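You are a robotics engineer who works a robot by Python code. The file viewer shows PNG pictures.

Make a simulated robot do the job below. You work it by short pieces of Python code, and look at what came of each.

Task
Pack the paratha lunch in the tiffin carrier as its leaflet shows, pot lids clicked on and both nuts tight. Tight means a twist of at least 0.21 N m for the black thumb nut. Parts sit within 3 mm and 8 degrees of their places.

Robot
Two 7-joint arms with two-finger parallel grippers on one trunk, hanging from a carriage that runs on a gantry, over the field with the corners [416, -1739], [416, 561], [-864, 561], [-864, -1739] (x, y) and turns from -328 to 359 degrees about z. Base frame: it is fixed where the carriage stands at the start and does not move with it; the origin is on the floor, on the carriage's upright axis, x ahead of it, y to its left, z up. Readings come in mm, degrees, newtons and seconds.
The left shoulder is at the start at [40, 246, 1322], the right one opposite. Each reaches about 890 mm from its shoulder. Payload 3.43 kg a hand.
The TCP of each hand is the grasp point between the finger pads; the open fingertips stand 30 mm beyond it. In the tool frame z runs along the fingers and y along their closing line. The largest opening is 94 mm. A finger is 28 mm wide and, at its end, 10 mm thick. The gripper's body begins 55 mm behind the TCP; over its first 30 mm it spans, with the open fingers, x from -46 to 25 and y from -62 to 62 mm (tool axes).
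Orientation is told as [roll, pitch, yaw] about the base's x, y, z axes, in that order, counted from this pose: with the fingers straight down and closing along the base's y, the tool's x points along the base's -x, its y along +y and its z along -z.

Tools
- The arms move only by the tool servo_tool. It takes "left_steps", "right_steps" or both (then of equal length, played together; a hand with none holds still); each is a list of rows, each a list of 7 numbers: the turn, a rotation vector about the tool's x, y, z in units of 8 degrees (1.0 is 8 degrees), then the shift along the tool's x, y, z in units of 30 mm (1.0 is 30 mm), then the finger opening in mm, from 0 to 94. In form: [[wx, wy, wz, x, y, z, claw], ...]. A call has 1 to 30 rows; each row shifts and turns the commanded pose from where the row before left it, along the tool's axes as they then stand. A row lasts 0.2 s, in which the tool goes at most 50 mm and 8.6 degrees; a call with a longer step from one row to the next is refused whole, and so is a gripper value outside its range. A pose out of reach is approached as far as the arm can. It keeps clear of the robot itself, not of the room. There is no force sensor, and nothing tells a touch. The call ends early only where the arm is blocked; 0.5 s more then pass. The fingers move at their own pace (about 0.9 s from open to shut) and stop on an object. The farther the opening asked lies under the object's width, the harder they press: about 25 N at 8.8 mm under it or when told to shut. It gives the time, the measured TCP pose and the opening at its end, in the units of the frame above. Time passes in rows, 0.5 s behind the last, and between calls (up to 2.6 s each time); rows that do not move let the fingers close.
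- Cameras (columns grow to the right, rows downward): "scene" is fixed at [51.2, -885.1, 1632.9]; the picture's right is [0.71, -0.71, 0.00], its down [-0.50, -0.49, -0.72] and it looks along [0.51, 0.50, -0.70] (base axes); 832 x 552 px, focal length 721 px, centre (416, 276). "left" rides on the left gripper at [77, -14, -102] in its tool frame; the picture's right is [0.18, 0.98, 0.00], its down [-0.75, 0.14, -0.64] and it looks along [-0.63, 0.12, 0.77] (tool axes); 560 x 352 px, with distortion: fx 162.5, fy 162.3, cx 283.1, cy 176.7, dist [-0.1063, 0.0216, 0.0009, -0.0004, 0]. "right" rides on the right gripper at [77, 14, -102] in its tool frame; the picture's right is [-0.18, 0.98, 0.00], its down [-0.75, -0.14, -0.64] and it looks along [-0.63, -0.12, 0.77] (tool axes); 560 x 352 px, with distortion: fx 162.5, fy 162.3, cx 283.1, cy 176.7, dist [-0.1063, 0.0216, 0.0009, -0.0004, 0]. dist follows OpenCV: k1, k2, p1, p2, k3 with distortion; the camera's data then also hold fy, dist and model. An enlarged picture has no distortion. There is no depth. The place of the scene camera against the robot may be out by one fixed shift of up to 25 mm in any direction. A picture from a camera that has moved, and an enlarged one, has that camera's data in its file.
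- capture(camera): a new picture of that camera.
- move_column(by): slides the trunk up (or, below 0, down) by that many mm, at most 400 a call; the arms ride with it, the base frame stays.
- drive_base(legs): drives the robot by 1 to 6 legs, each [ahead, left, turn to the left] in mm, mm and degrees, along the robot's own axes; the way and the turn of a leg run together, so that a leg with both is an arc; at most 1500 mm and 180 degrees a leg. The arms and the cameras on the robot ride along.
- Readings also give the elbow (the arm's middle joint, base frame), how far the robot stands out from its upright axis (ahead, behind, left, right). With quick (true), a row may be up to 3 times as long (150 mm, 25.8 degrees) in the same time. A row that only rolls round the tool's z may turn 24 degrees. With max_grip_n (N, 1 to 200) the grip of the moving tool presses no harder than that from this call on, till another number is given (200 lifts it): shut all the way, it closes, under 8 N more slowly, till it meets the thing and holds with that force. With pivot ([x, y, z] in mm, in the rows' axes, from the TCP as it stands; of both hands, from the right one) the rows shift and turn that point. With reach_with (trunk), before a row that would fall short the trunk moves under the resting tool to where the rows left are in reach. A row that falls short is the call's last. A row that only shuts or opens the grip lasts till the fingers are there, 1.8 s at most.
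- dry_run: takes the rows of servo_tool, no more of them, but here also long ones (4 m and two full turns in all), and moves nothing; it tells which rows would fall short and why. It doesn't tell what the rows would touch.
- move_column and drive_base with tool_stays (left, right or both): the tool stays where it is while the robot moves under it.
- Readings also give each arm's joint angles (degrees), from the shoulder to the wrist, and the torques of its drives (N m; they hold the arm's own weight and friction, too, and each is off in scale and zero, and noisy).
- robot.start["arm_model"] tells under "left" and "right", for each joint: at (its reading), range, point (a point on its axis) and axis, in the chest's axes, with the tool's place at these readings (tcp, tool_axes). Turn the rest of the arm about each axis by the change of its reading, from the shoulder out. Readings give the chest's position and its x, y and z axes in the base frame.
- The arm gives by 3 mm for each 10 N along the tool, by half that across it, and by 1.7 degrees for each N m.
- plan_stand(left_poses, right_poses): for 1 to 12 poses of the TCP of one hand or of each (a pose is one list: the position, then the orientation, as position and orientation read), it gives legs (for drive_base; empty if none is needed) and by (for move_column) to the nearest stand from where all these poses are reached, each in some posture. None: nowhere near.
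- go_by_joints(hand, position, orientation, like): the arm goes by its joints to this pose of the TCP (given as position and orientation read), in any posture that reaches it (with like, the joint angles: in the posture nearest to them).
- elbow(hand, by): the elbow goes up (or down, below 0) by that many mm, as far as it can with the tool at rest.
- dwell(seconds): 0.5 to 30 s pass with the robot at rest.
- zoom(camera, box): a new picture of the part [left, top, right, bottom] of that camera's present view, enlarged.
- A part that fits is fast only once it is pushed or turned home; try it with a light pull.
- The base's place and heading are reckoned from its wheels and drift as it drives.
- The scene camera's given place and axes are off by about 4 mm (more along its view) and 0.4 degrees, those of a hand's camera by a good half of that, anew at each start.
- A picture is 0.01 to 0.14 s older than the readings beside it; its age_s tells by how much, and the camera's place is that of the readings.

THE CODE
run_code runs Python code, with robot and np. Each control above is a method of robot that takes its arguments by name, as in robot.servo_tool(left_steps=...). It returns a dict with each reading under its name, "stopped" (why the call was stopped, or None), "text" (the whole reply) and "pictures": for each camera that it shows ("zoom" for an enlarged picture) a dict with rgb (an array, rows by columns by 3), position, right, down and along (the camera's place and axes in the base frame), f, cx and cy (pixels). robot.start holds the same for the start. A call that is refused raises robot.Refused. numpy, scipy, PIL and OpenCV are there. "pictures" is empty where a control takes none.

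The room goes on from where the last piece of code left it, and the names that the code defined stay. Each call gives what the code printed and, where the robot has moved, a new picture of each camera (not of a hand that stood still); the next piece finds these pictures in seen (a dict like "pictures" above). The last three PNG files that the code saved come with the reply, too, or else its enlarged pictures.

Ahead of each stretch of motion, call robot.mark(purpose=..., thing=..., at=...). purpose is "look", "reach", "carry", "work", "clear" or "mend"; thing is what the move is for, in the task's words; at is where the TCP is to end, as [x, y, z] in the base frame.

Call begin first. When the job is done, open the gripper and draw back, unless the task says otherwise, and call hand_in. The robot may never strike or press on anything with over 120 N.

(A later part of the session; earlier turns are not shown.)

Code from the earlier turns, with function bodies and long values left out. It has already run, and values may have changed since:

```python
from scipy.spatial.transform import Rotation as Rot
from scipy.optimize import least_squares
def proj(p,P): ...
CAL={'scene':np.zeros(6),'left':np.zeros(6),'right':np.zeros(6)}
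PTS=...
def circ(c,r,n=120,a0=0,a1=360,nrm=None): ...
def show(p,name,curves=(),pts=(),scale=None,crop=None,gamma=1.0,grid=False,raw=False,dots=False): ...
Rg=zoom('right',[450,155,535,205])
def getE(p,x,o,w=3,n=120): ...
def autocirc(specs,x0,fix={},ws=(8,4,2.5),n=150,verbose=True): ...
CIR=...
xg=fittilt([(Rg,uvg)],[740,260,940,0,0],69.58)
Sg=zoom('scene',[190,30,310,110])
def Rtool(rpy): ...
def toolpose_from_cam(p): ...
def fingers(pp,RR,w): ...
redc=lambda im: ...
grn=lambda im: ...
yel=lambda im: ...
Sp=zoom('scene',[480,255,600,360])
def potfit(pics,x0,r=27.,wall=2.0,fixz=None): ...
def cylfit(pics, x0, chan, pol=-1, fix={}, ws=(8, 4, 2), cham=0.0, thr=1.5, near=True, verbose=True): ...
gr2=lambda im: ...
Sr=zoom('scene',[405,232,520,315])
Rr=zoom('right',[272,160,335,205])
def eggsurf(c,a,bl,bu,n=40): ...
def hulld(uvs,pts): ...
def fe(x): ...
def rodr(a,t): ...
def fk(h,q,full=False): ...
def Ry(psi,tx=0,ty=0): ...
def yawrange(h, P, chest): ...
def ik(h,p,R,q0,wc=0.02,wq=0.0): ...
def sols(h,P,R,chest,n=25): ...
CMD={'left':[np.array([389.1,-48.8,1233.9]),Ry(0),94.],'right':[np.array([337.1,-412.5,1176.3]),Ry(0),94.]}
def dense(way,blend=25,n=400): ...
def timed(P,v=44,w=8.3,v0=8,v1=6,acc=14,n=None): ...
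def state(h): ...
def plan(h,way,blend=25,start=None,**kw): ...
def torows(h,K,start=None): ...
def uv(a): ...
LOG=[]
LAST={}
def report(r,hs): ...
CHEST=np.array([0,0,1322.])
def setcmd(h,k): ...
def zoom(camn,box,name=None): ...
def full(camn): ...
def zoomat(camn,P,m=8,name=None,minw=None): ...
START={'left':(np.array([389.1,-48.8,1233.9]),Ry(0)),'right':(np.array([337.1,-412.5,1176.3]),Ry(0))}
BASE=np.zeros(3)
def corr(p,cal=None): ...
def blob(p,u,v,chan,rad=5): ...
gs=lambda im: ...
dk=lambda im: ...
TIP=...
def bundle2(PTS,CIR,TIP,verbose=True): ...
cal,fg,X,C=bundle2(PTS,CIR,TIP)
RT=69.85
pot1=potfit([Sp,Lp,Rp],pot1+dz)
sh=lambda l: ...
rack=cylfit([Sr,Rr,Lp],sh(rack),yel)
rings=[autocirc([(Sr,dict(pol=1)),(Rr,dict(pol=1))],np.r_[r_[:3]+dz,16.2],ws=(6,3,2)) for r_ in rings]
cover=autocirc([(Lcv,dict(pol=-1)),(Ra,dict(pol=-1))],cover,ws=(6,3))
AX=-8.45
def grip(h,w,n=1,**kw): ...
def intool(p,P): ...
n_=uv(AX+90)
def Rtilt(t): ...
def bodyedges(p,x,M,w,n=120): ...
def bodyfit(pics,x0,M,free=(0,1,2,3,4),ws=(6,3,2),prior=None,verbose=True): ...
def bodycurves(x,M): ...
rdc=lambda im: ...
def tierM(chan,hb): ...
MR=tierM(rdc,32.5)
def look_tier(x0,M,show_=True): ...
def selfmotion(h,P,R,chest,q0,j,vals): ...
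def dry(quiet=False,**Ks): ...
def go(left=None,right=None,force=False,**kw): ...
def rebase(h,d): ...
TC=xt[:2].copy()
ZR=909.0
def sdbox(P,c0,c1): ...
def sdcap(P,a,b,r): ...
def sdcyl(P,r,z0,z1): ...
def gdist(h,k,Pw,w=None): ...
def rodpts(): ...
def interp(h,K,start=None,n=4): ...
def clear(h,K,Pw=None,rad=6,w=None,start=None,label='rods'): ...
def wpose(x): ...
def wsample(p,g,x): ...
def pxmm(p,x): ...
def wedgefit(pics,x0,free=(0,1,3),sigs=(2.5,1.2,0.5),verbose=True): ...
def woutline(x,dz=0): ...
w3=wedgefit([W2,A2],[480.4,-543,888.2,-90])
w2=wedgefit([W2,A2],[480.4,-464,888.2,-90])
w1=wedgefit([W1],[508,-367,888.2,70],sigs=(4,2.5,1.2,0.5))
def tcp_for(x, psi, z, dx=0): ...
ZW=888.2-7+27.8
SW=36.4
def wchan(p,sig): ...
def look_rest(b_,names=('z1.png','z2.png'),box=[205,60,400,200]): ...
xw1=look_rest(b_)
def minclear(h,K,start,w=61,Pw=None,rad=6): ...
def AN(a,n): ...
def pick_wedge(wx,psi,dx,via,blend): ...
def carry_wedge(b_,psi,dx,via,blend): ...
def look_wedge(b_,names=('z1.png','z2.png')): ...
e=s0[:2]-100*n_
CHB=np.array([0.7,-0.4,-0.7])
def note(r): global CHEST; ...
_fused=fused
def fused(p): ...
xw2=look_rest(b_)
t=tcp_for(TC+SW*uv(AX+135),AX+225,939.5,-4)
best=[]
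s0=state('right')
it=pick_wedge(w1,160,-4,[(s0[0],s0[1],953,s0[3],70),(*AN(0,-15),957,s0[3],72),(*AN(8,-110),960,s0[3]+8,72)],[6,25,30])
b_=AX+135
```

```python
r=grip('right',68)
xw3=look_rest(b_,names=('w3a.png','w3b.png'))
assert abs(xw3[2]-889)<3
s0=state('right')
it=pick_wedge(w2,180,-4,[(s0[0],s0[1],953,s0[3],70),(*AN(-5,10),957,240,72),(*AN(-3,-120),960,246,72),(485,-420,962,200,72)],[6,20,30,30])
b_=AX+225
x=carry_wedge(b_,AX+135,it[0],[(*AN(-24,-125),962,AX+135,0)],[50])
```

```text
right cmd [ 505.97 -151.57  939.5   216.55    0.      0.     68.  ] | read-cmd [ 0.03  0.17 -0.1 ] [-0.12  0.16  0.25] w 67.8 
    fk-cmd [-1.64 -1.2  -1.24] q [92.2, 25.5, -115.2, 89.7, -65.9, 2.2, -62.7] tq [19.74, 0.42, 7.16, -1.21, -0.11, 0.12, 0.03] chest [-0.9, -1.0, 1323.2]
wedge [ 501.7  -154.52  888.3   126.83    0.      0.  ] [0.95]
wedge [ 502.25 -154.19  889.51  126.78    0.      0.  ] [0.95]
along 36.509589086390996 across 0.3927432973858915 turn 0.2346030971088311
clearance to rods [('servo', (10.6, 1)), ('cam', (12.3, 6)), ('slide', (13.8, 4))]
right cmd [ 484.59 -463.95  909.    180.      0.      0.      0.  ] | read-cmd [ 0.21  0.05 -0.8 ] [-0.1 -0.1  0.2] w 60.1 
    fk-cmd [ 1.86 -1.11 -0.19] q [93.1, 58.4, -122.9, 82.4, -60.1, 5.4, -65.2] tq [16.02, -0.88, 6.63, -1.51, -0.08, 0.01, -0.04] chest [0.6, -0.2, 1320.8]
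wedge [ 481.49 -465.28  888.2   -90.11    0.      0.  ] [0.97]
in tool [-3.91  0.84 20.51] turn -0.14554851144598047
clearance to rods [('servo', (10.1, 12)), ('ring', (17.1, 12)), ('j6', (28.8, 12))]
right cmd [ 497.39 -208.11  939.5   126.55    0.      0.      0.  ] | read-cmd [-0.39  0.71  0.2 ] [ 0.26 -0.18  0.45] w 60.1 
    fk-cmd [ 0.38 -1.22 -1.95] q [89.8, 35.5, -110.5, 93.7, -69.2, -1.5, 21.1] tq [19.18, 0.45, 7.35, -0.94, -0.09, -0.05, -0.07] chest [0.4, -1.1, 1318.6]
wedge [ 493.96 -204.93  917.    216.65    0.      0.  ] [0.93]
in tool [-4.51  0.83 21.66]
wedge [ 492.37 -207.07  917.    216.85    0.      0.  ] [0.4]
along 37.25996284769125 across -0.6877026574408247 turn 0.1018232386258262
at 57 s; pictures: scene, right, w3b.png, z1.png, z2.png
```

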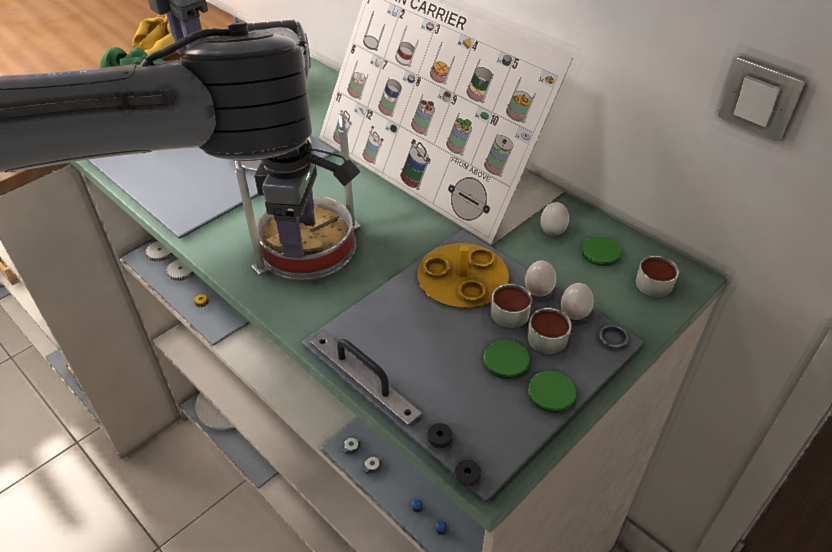

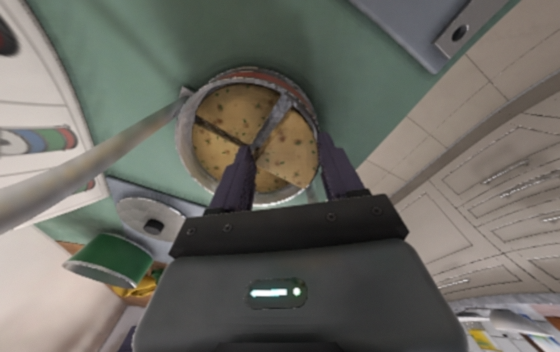

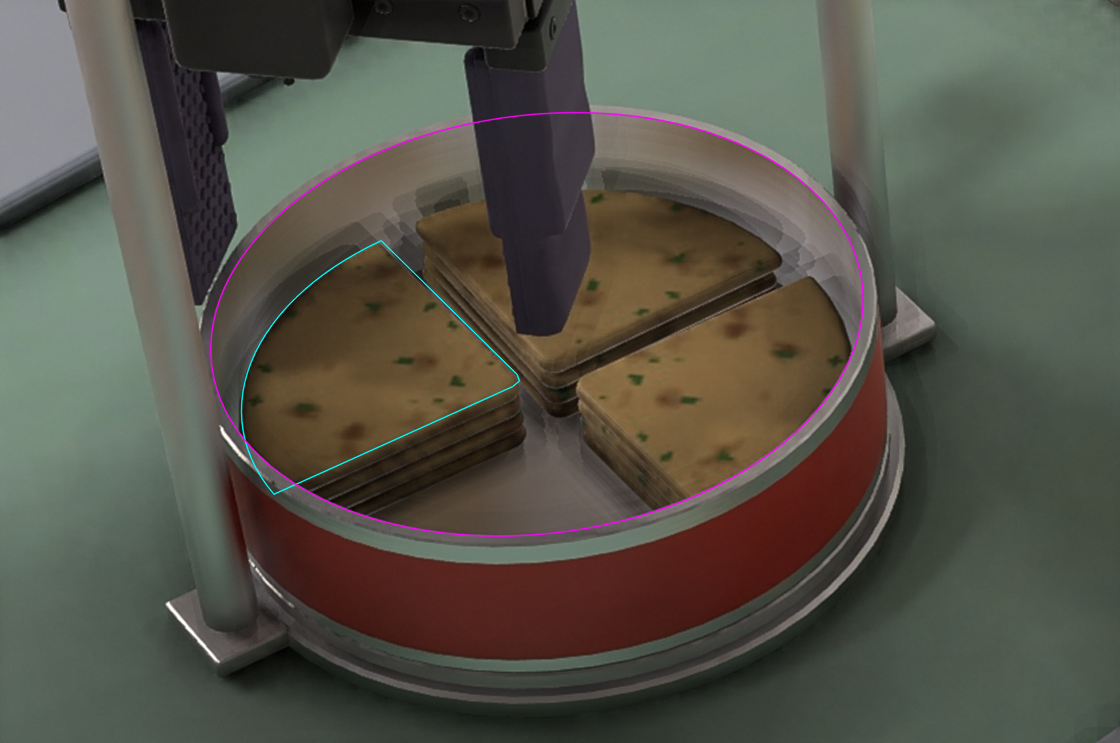

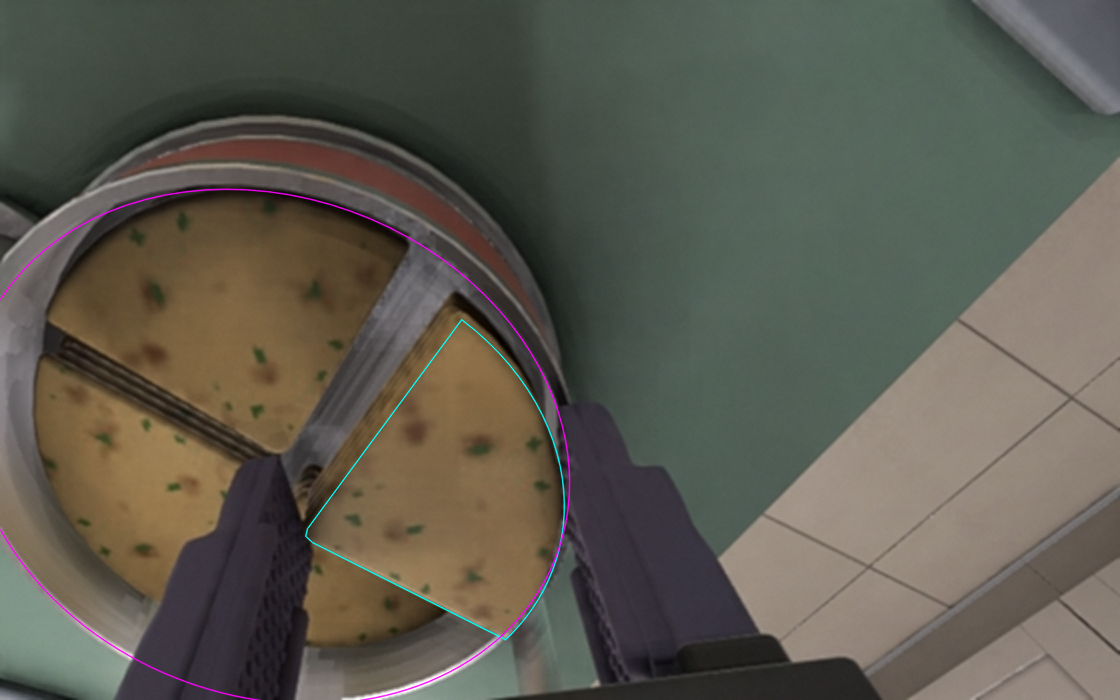

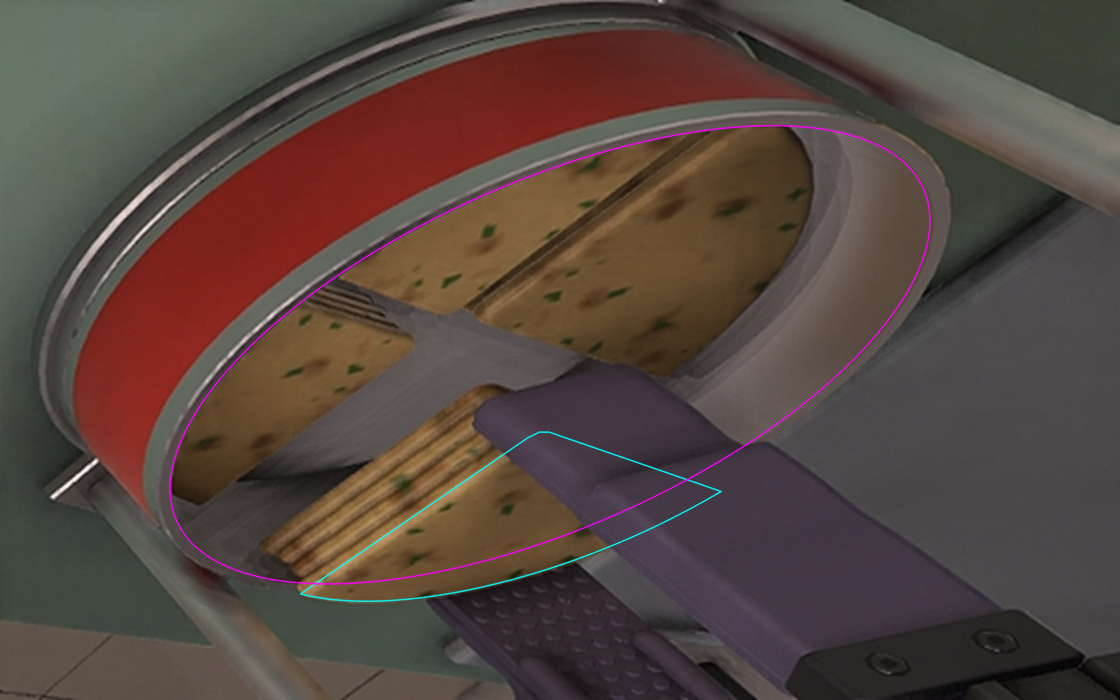

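```python
r=grip('right',68)
xw4=look_rest(b_,box=[170,60,345,205])
for nm,xx in(('w1',xw1),('w2',xw2),('w3',xw3),('w4',xw4)): print(nm,xx)
Gl=zoom('left',[170,0,345,75]);Gs=zoom('scene',[195,30,300,115])
MG=tierM(gr2,67)
show(Gl,'z3.png',[circ(xg[:3]+[0,0,-2],RT,nrm=[xg[3],xg[4],1])],grid=50)
```

```text
right cmd [ 497.39 -208.11  939.5   126.55    0.      0.     68.  ] | read-cmd [-0.19  1.21  0.3 ] [-0.04  0.22  0.45] w 68.1 
    fk-cmd [ 0.9  -0.98 -1.13] q [89.9, 35.1, -110.5, 93.3, -69.7, -1.2, 21.1] tq [19.34, 0.05, 7.55, -0.6, -0.09, 0.11, -0.07] chest [0.5, -1.0, 1318.6]
wedge [ 493.55 -204.21  888.3   216.79    0.      0.  ] [0.95]
wedge [ 493.89 -204.88  889.63  216.72    0.      0.  ] [0.96]
along 37.29055297670121 across -0.7673755766903472 turn 0.16571376093850176
w1 [ 545.99 -212.27  889.27  -53.57    0.      0.  ]
w2 [ 553.56 -161.11  889.67   36.37    0.      0.  ]
w3 [ 502.25 -154.19  889.51  126.78    0.      0.  ]
w4 [ 493.89 -204.88  889.63  216.72    0.      0.  ]
at 57 s; pictures: scene, right, z1.png, z2.png, z3.png
```

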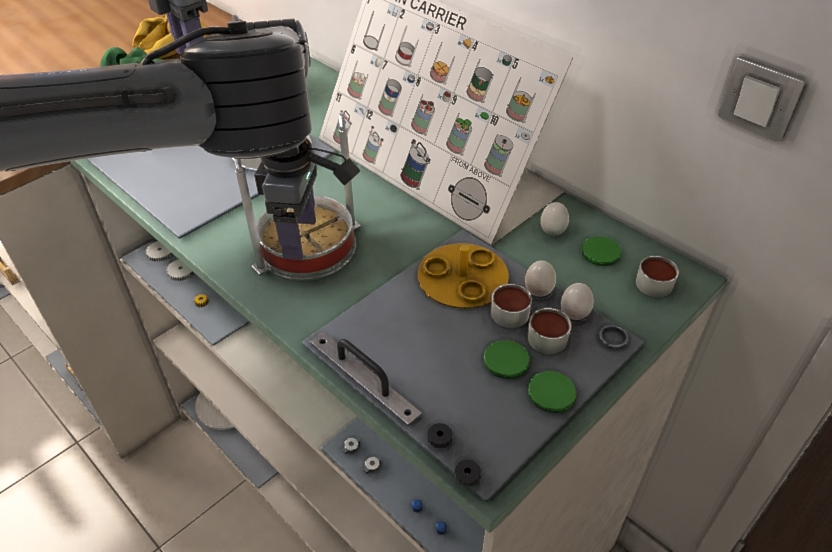

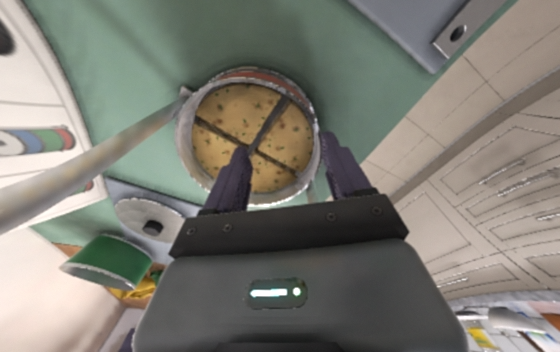

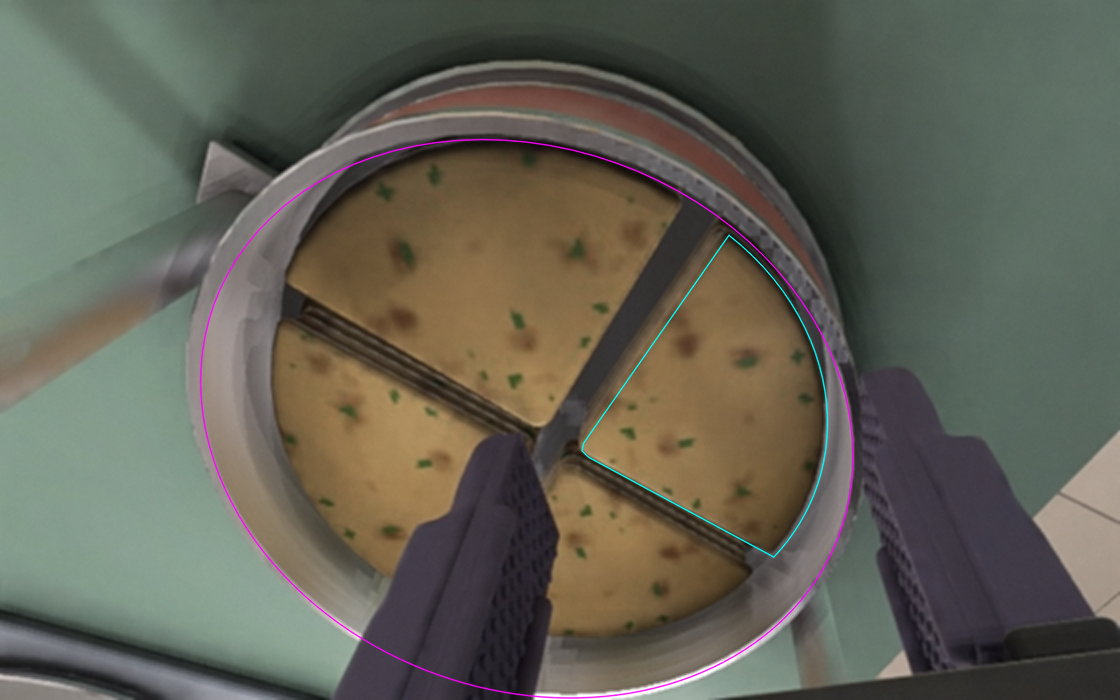

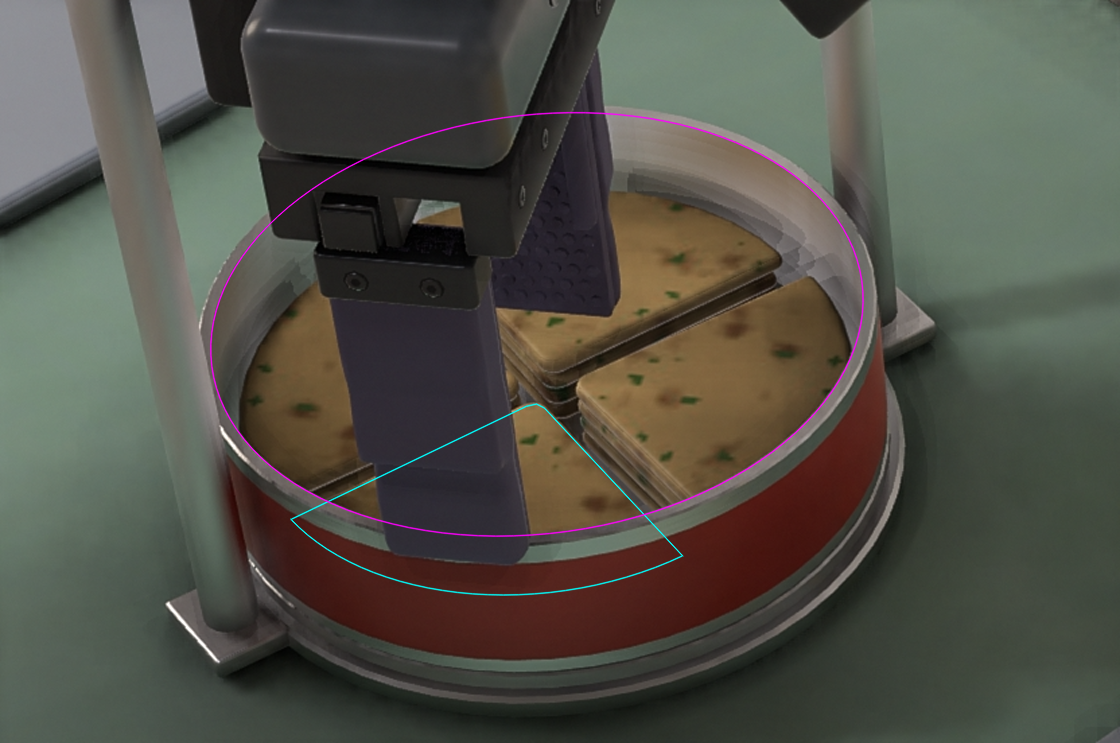

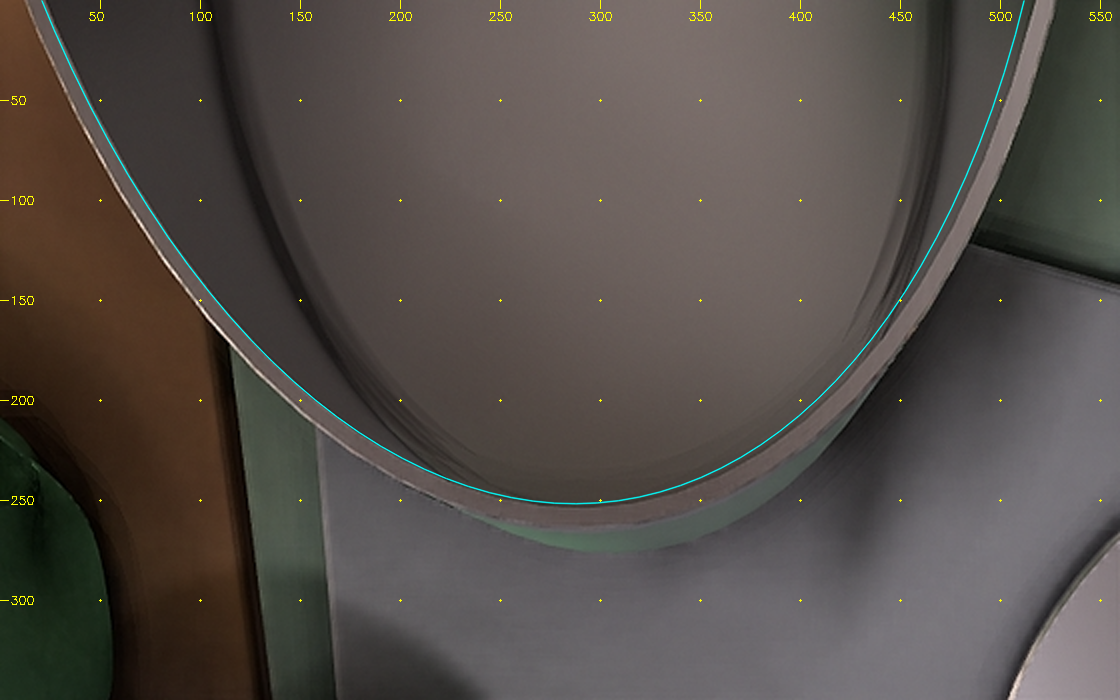

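```python
s0=state('right');RK=X['post'].copy();print(RK,rack)
K=plan('right',[(s0[0],s0[1],955,s0[3],66),(*AN(-20,-120),975,s0[3],55),(RK[0],RK[1],1000,120,30)],blend=[8,50])
clear('right',K)
robot.mark(purpose='clear',thing='paratha',at=[float(RK[0]),float(RK[1]),1000])
r=go(right=K)
PRE={h:full(h) for h in('left','right')}
PREZ=[zoom('left',[320,35,430,150]),zoom('left',[395,130,560,290]),zoom('left',[150,80,270,190]),zoom('right',[200,20,380,150]),zoom('scene',[560,200,700,310])]
robot.mark(purpose='reach',thing='green tier',at=[600,200,1050])
r=robot.drive_base(legs=[[215,-200,0]],tool_stays='both');note(r);print(r['text']);report(r,['left','right'])
```

```text
[ 641.11 -405.51  927.12] [ 640.65 -405.78  874.61   67.25  874.29]
clearance to rods [('servo', (10.5, 0)), ('ring', (17.3, 0)), ('j6', (31.4, 0))]
right cmd [ 641.11 -405.51 1000.    120.      0.      0.     30.  ] | read-cmd [ 0.49  2.31 -1.  ] [ 0.14 -0.04 -0.  ] w 32.1 
    fk-cmd [ 0.93  0.3  -1.03] q [92.1, 26.7, -119.1, 36.1, -74.0, 23.7, -17.6] tq [22.88, -0.1, 3.27, -3.78, -0.17, -0.1, -0.05] chest [0.5, 0.1, 1323.6]
time_s: 66.4
left_position: [606.8, 195.8, 1048.3]
left_orientation: [0.1, 0.1, 179.9]
left_width: 30.3
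left_joint angles: [125.2, 71.6, -133.4, 119.1, -76.5, 4.5, -46.2]
left_joint torques: [10.85, -7.51, 5.85, -0.59, 0.03, 0.05, -0.02]
left_elbow: [377.3, 355.0, 1377.2]
right_position: [645.0, -408.3, 999.2]
right_orientation: [-0.1, -0.1, 119.8]
right_width: 30.3
right_joint angles: [92.9, 43.2, -104.2, 113.7, -77.8, -3.0, 39.9]
right_joint torques: [16.42, 0.21, 7.46, -0.29, -0.05, -0.03, -0.03]
right_elbow: [527.6, -659.5, 1326.2]
trunk travel left (down, up): [-475.0, 306.0]
robot x, y, heading: [222.3, -201.2, 0.1]
stands out: [490.0, 94.0, 640.0, 529.0]
chest position: [219.4, -203.2, 1322.1]
chest axes: [[1.0, -0.0023, -0.0002], [0.0023, 1.0, 0.0003], [0.0002, -0.0003, 1.0]]
left cmd [ 600.  200. 1050.  180.    0.    0.   30.] | read-cmd [ 6.8 -4.2 -1.7] [-0.1 -0.1 -0.1] w 30.3 
    fk-cmd [ 5.39 -3.54 -3.1 ] q [125.2, 71.6, -133.4, 119.1, -76.5, 4.5, -46.2] tq [10.85, -7.51, 5.85, -0.59, 0.03, 0.05, -0.02] chest [219.4, -203.2, 1322.1]
right cmd [ 641.11 -405.51 1000.    120.      0.      0.     30.  ] | read-cmd [ 3.89 -2.79 -0.8 ] [ 0.14 -0.04 -0.2 ] w 30.3 
    fk-cmd [ 4.91 -1.88 -1.41] q [92.9, 43.2, -104.2, 113.7, -77.8, -3.0, 39.9] tq [16.42, 0.21, 7.46, -0.29, -0.05, -0.03, -0.03] chest [219.4, -203.2, 1322.1]
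at 66 s; pictures: scene, right, left, 190_zoom.png, 191_zoom.png, 192_zoom.png
```

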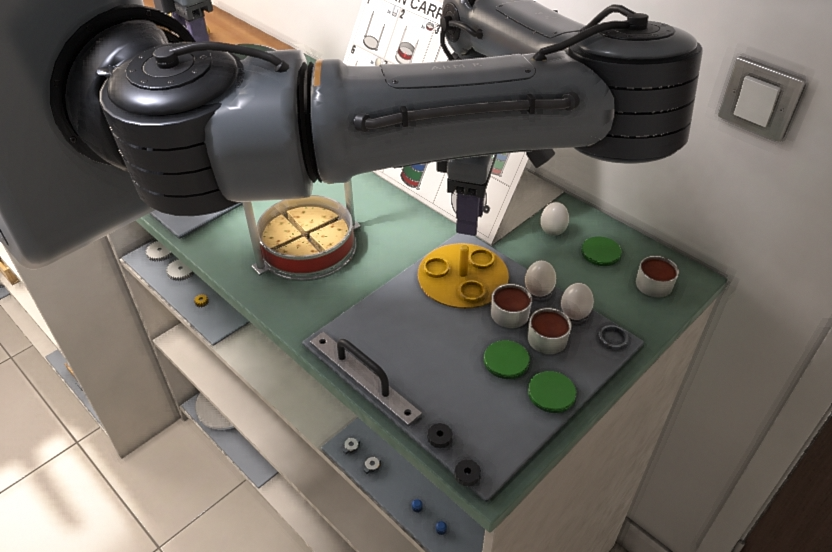

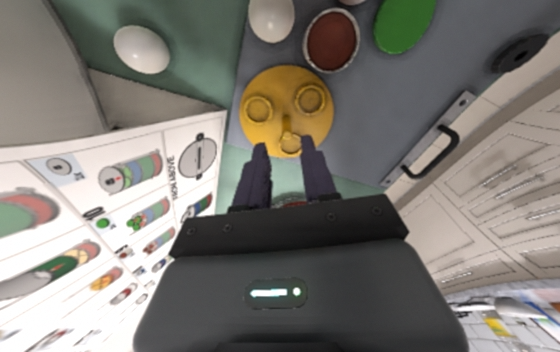

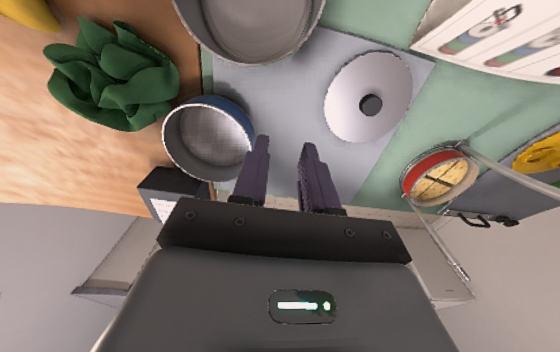

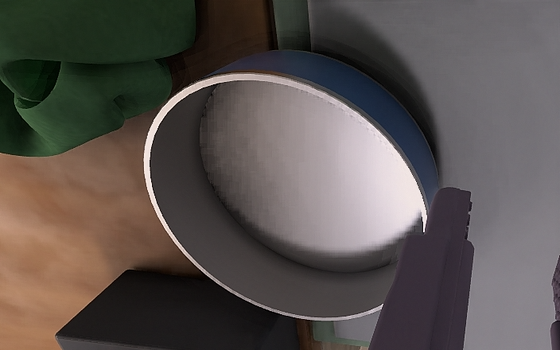

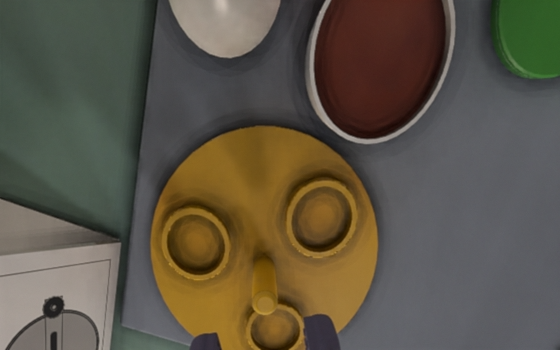

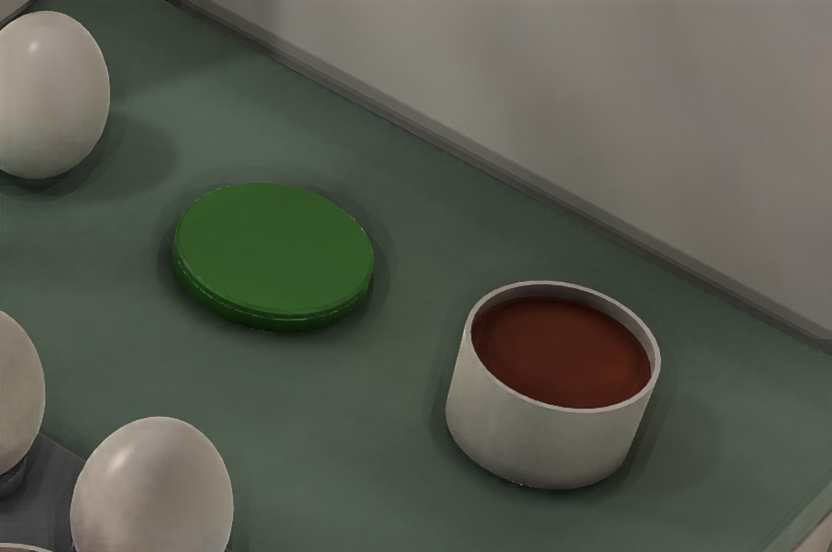

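```python
def toW(p): 
    Rz=Rot.from_euler('z',BASE[2],degrees=True).as_matrix();c=np.array([524,-183,0.]);return Rz@(np.asarray(p,float)-c)+c+[BASE[0],BASE[1],0]
def RtoW(R): return Rot.from_euler('z',BASE[2],degrees=True).as_matrix()@R
def chestR(rd):
    M=np.array(rd['chest axes'],float).T;U,_,Vt=np.linalg.svd(M);return U@Vt
def measured(h,rd):
    pf,Rf=fk(h,rd[h+'_joint angles']);Rc=chestR(rd)
    return toW(rd[h+'_position']),RtoW(Rtool(rd[h+'_orientation'])),toW(Rc@pf+rd['CHEST']),RtoW(Rc@Rf)
def fused(p,wc=1.5):
    h=p['cam']
    if 'T' in p: return p['T']
    if 'cmd' not in p: p['T']=START[h];p['k']=0;return p['T']
    rd=LOG[p['k']-1][0];c=p['cmd'];Rc=Ry(*c[3:6])
    if 'CHEST' not in rd: return _fused(p)
    pr,Rr_,pf,Rf=measured(h,rd);pc,Rcam=toolpose_from_cam(p);pc=toW(pc);Rcam=RtoW(Rcam)
    pos=(pr+pc+0.7*pf+wc*c[:3])/(2.7+wc)
    dv=lambda R:Rot.from_matrix(R@Rc.T).as_rotvec()
    d=(dv(Rr_)+dv(Rcam)+0.5*dv(Rf))/(2.5+0.2*(wc>0))
    p['T']=(pos,Rot.from_rotvec(d).as_matrix()@Rc);return p['T']
def report(r,hs):
    if r.get('stopped'): print('STOPPED:',r['stopped'])
    rd=LOG[-1][0]
    for h in hs:
        pr,Rr_,pf,Rf=measured(h,rd);dr=np.degrees(Rot.from_matrix(Rr_@CMD[h][1].T).as_rotvec())
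        print(h,'cmd',state(h),'| read-cmd',pr-CMD[h][0],dr,'w',rd[h+'_width'],'\n    fk-cmd',pf-CMD[h][0],'q',rd[h+'_joint angles'],'tq',rd[h+'_joint torques'],'chest',rd['chest position'])
def localize(items,ws=(8,4,2),prior=(0.15,3.0),verbose=True,pts=()):
    """items: (pic, x(5), M); fits the hand's pose at that stop"""
    p0=(items[0][0] if items else pts[0][0]);fused(p0);key=(p0['cam'],p0['k']);CAL[key]=np.zeros(6)
    for w in ws:
        E=[(p,np.array(x,float),e) for p,x,M in items for e in bodyedges(p,np.array(x,float),M,w)]
        def f(d,sep=False):
            cal=dict(CAL);cal[key]=d;Q={}
            for p,_,_ in list(items)+[(a[0],0,0) for a in pts]:
                if id(p) not in Q: Q[id(p)]=corr(p,cal)
            r=[((proj(Q[id(p)],x[:3]+loc@Rtilt(x[3:5]).T)-uv_)*N).sum(1) for p,x,(q,loc,uv_,N) in E]+[2*(proj(Q[id(p)],P)[0]-[u,v]) for p,u,v,P in pts]
            if sep: return r
            return np.concatenate(r+[d[:3]/prior[0]*2,d[3:]/prior[1]*2])
        s=least_squares(f,CAL[key],loss='soft_l1',f_scale=0.7);CAL[key]=s.x
    if verbose: print(key,'delta',s.x,'-> tcp',corr(p0)['tool'][0],[(len(r),round(float(np.median(np.abs(r))),2)) for r in f(s.x,True)])
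    return corr(p0)['tool']
blc=lambda im:100*(im[...,2]-0.5*(im[...,0]+im[...,1]))/(im.mean(2)+20)
MCOV=[dict(z=0,r=73.13,side='far',pol=-1,thr=2),dict(z=15.9,r=16.1,side='far',pol=1,thr=2)]
MRIM=[dict(z=0,r=RT,side='all',pol=1,thr=2)]
MRACK=[dict(z=0,r=67.25,side='far',pol=-1,chan=yel,thr=2)]+[dict(x=r_[0]-rack[0],y=r_[1]-rack[1],z=7.1,r=16.3,side='all',pol=1,thr=1) for r_ in rings]
MPOT=[dict(z=0,r=25,side='near',pol=1,thr=2),dict(z=0,r=27,side='far',pol=-1,thr=2)]
MLID=[dict(z=0,r=29.8,side=(100,260),pol=-1,chan=gr2,thr=1.5),dict(z=-7.5,r=29.8,side=(-75,75),pol=-1,chan=gr2,thr=1.5)]
xred=np.array([*TC,909.2,0,0]);xcov=np.r_[cover[:3],0,0];xblue=np.r_[C['blue'][:3],0,0];xrack=np.r_[rack[:3],0,0]
print('before the drive');localize([(PREZ[0],xcov,MCOV),(PREZ[1],xred,MR),(PREZ[2],xblue,MRIM)]);localize([(PREZ[3],xrack,MRACK),(PREZ[3],np.r_[pot1,0,0],MPOT)])
PZ=[zoom('left',[315,35,425,150]),zoom('left',[390,130,500,220]),zoom('left',[150,80,270,190]),zoom('right',[215,0,385,160])]
for p in PZ: fused(p,wc=0)
print('after');tl=localize([(PZ[0],xcov,MCOV),(PZ[1],xred,MR),(PZ[2],xblue,MRIM)],ws=(14,8,4,2),prior=(0.3,6));tr=localize([(PZ[3],xrack,MRACK),(PZ[3],np.r_[pot1,0,0],MPOT)],ws=(14,8,4,2),prior=(0.3,6))
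show(PZ[0],'z1.png',bodycurves(xcov,MCOV));show(PZ[1],'z2.png',bodycurves(xred,MR));show(PZ[3],'z3.png',bodycurves(xrack,MRACK)+bodycurves(np.r_[pot1,0,0],MPOT))
```

```text
before the drive
('left', 21) delta [-0.09 -0.04 -0.    0.73 -0.25 -0.48] -> tcp [ 600.82  199.73 1048.39] [(39, 0.29), (46, 0.64), (43, 0.26), (43, 0.34), (1, 1.49), (91, 0.07)]
('right', 21) delta [ 1.15 -0.25 -0.15 -1.61 -1.21  0.72] -> tcp [ 639.49 -406.03 1000.22] [(17, 0.35), (75, 0.11), (120, 0.26), (120, 0.11), (37, 0.58), (29, 0.33)]
after
('left', 22) delta [-0.    0.01 -0.12  0.58 -0.42 -0.14] -> tcp [ 607.42  195.08 1048.03] [(13, 0.28), (46, 0.63), (43, 0.23), (43, 0.41), (103, 0.08)]
('right', 22) delta [ 1.05 -0.42 -0.1  -1.85 -1.86  0.81] -> tcp [ 643.73 -410.34  999.6 ] [(30, 0.32), (90, 0.09), (120, 0.31), (120, 0.13), (44, 0.3), (46, 0.29)]
at 66 s; pictures: z1.png, z2.png, z3.png
```

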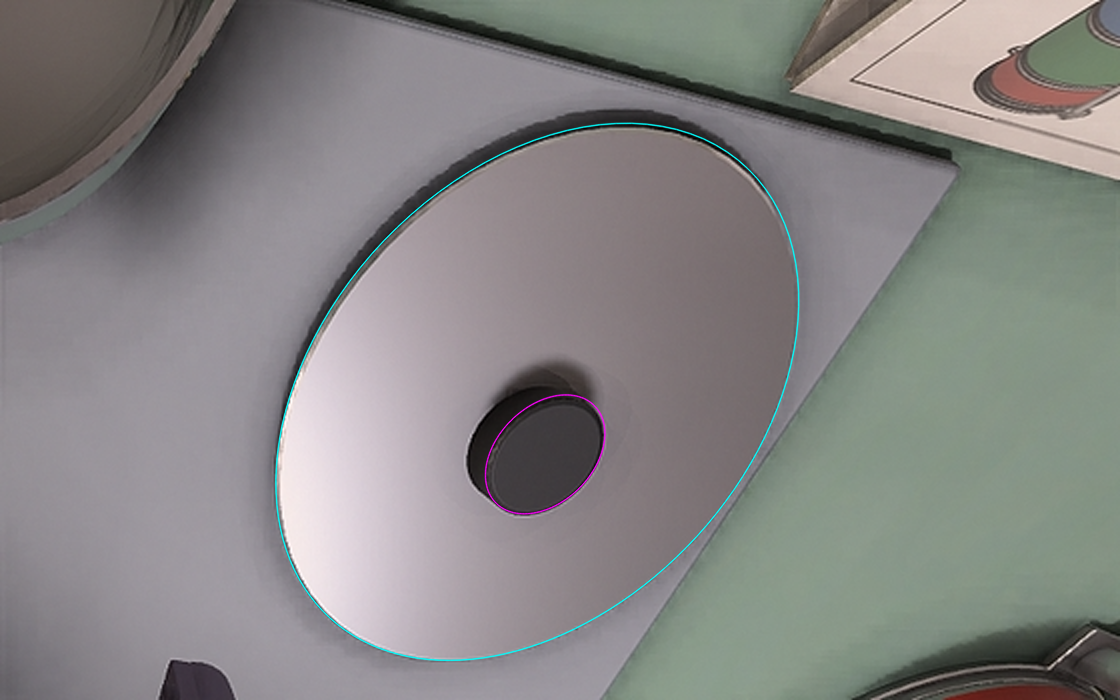

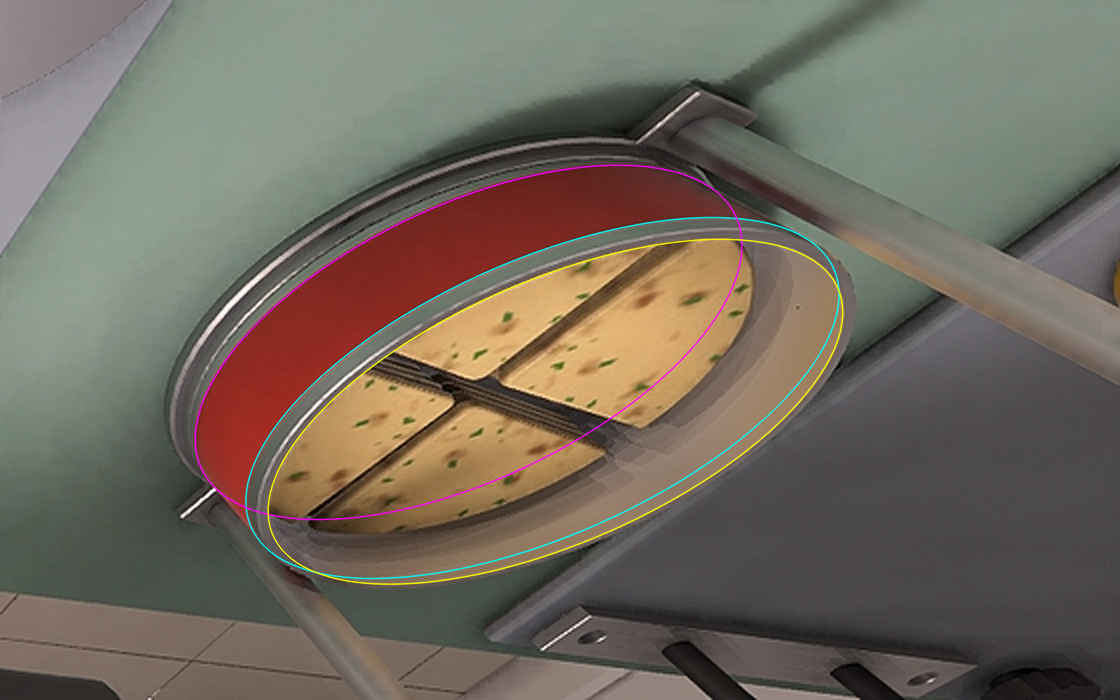

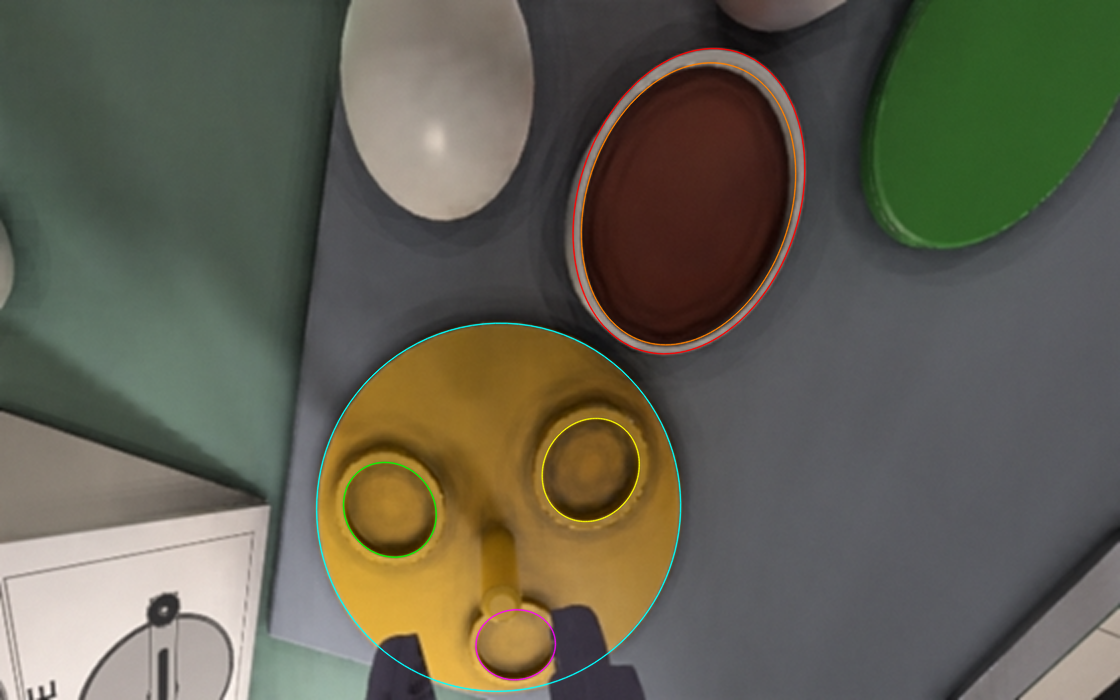

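```python
BASE[:]=[-0.2,-0.4,-0.03]
setcmd('left',[606.4,195.6,1049.5,179.92,0,0,30]);setcmd('right',[645.0,-408.5,999.7,119.85,0,0,30])
CAL.pop(('right',21));CAL.pop(('right',22))
for p in PZ: p.pop('T');fused(p,wc=0)
for pics in([PREZ[3]],[PZ[3]],[Sr],[Sr,Rr,PREZ[3],PZ[3]]):
    bodyfit(pics,xrack,MRACK,free=(0,1,2) if len(pics)>1 else (0,1),ws=(5,3,2))
for pics in([PREZ[3]],[PZ[3]],[Sp],[Sp,PREZ[3],PZ[3]]):
    bodyfit(pics,np.r_[pot1,0,0],MPOT,free=(0,1,2) if len(pics)>1 else (0,1),ws=(5,3,2))
MG=[dict(z=0,r=RT,side='all',pol=1,thr=2)]
Gl2=zoom('left',[165,0,340,75]);Gs0=Sg
xgreen=bodyfit([Gl,Gl2,Rg,Gs0],[734.8,252.6,942,0.4,6.1],MG,ws=(8,4,2))
show(Gl2,'z1.png',bodycurves(xgreen,MG));show(Rg,'z2.png',bodycurves(xgreen,tierM(gr2,66)))
```

```text
[ 641.73 -407.18  874.61    0.      0.  ] [(16, 0.41), (73, 0.18), (120, 0.28), (120, 0.28)]
[ 641.34 -406.93  874.61    0.      0.  ] [(25, 0.42), (91, 0.49), (120, 0.3), (120, 0.32)]
[ 640.6  -405.79  874.61    0.      0.  ] [(47, 0.23), (120, 0.2), (120, 0.17), (120, 0.39)]
[ 640.81 -405.74  874.49    0.      0.  ] [(47, 0.38), (120, 0.32), (120, 0.52), (120, 0.28), (47, 0.5), (120, 0.34), (120, 0.27), (106, 0.66), (15, 1.51), (63, 1.04), (51, 1.11), (56, 1.06), (21, 1.18), (97, 1.45), (120, 1.19), (110, 1.26)]
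[ 629.74 -505.93  905.      0.      0.  ] [(38, 0.25), (26, 0.92)]
[ 629.38 -506.21  905.      0.      0.  ] [(44, 0.67), (47, 0.8)]
[ 628.54 -505.55  905.      0.      0.  ] [(47, 0.19)]
[ 629.04 -505.66  904.6     0.      0.  ] [(2, 2.52), (42, 0.39), (26, 0.79), (30, 0.97), (44, 0.73), (41, 0.81)]
[734.95 250.68 943.53   0.05   6.29] [(27, 1.01), (55, 0.1), (118, 0.28), (31, 0.65)]
at 66 s; pictures: z1.png, z2.png
```

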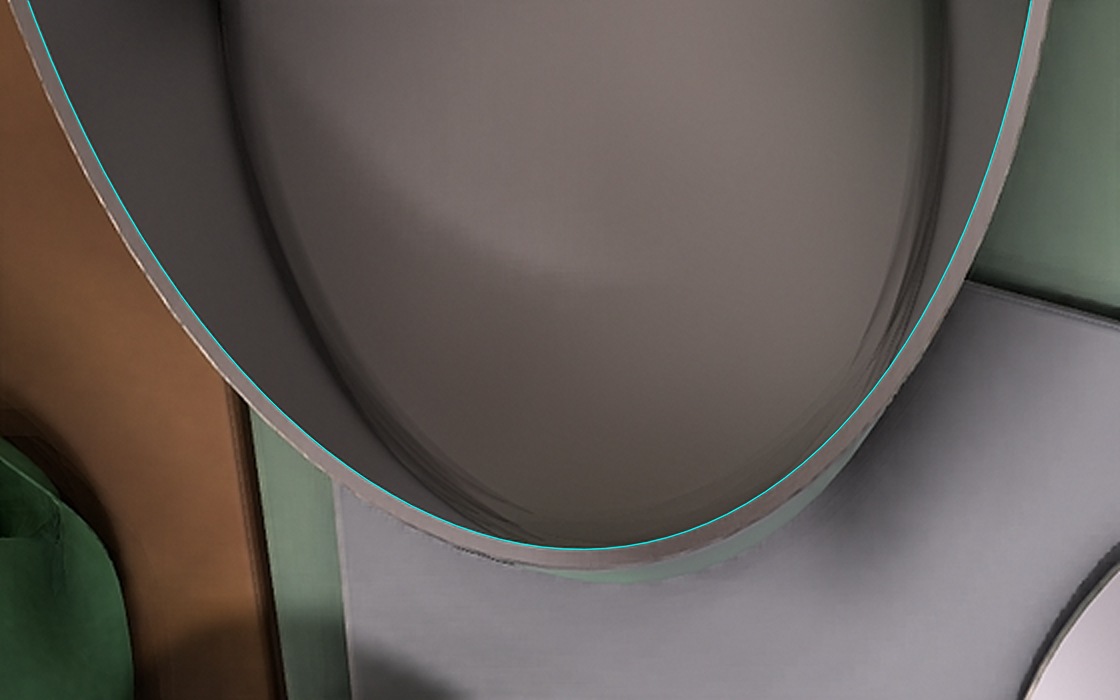

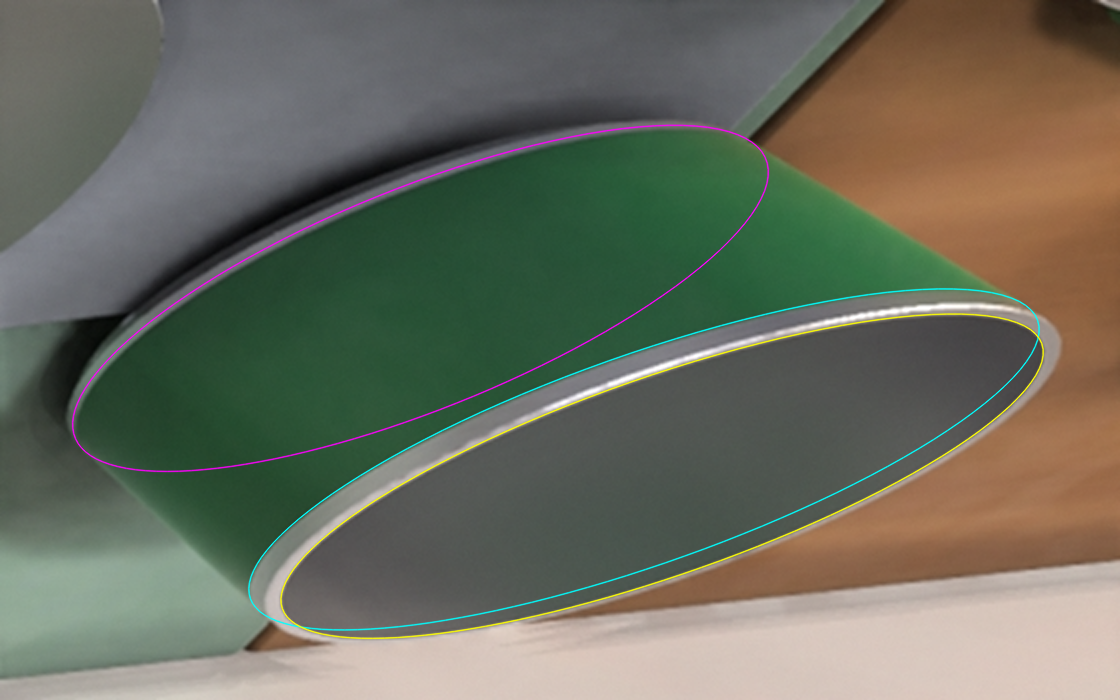

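```python
for i,r_ in enumerate(rings):
    E=[]
    for p in(Sr,Rr,PREZ[3],PZ[3]):
        xx=autocirc([(p,dict(pol=1,thr=1))],r_,fix={2:r_[2],3:r_[3]},ws=(5,3),verbose=False);E.append(getE(p,xx,dict(pol=1,thr=1),2,n=40))
    CIR['rk%d'%i]=dict(x=r_.copy(),rk='rk',E=E)
cal,fg_,X2,C2=bundle2(PTS,CIR,TIP,verbose=False)
for k in cal: print(k,cal[k],CAL.get(k))
print(fg_,{k:v for k,v in C2.items()},X2['nut1']-X['nut1'],X2['tipN']-X['tipN'])
nG=Rtilt(xgreen[3:5])[:,2];gp=xgreen[:3]+Rtilt(xgreen[3:5])@np.array([0,70.7,0])+2.8*nG
robot.mark(purpose='reach',thing='green tier',at=[float(a) for a in gp])
K=plan('left',[(*(gp+62*nG),180,0,-6.3,28),(*gp,180,0,-6.3,26)],blend=22,acc=11,v1=4);k=K[-1].copy();k[6]=0
r=go(left=np.vstack([K,k]),max_grip_n=200)
MG=tierM(gr2,66.3)
B1=zoom('left',[270,40,520,215]);xg1=bodyfit([B1],xgreen,MG,ws=(6,3,2));print(intool(B1,xg1[:3]));show(B1,'z1.png',bodycurves(xg1,MG))
```

```text
scene [-0.36 -0.18  0.35  9.82 10.86 -1.39] [-0.33 -0.21  0.34  9.81 11.15  0.01]
left [ 0.   -0.03  0.02 -0.48 -1.33  1.66] [-0.03 -0.04  0.01 -0.18 -1.35  1.52]
right [-0.07  0.12  0.18  2.29 -1.31 -1.9 ] [-0.14  0.13  0.19  2.71 -1.15 -1.76]
('left', 0) [ 0.   -0.    0.   -0.06  0.   -0.11] [ 0.   -0.    0.   -0.06  0.01 -0.11]
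('left', 2) [ 0.   -0.01 -0.03  0.36  0.15 -0.24] [ 0.   -0.   -0.02  0.07  0.09 -0.05]
('right', 0) [ 0.   -0.   -0.    0.08 -0.16  0.  ] [ 0.   -0.01 -0.    0.11 -0.09  0.1 ]
('right', 2) [-0.    0.01  0.   -0.29 -0.14 -0.08] [ 0.01  0.01  0.   -0.26  0.23  0.11]
('right', 21) [ 0.02  0.01  0.   -0.27  0.55  0.4 ] None
('right', 22) [ 0.02 -0.    0.01  0.11  0.17  0.63] None
[13.51  0.84 27.58] {'red': array([449.91,  16.09, 911.77,  69.89]), 'blue': array([534.19, 308.22, 923.69,  69.89]), 'ring': array([ 525.01, -182.97,  870.65,   69.89]), 'rk0': array([ 620.78, -370.55,  880.79,   16.34]), 'rk1': array([ 620.68, -441.48,  880.77,   16.34]), 'rk2': array([ 682.06, -406.17,  880.93,   16.34])} [ 0.12 -0.49 -0.65] [ 0.24 -0.06 -0.35]
left cmd [735.26 321.38 946.38 180.     0.    -6.3    0.  ] | read-cmd [ 2.1  -0.59  0.02] [-0.1  -0.1  -0.22] w 3.7 
    fk-cmd [ 2.05 -0.73 -1.17] q [95.1, 49.9, -127.1, 60.1, -68.4, 20.2, -78.4] tq [17.8, -1.77, 4.35, -2.09, -0.24, 0.08, 0.01] chest [220.7, -203.5, 1321.9]
[736.32 250.1  943.02  -0.28   6.12] [(32, 0.12), (36, 0.15), (21, 0.07)]
[ 0.77 70.89  3.16]
at 69 s; pictures: scene, left, z1.png
```

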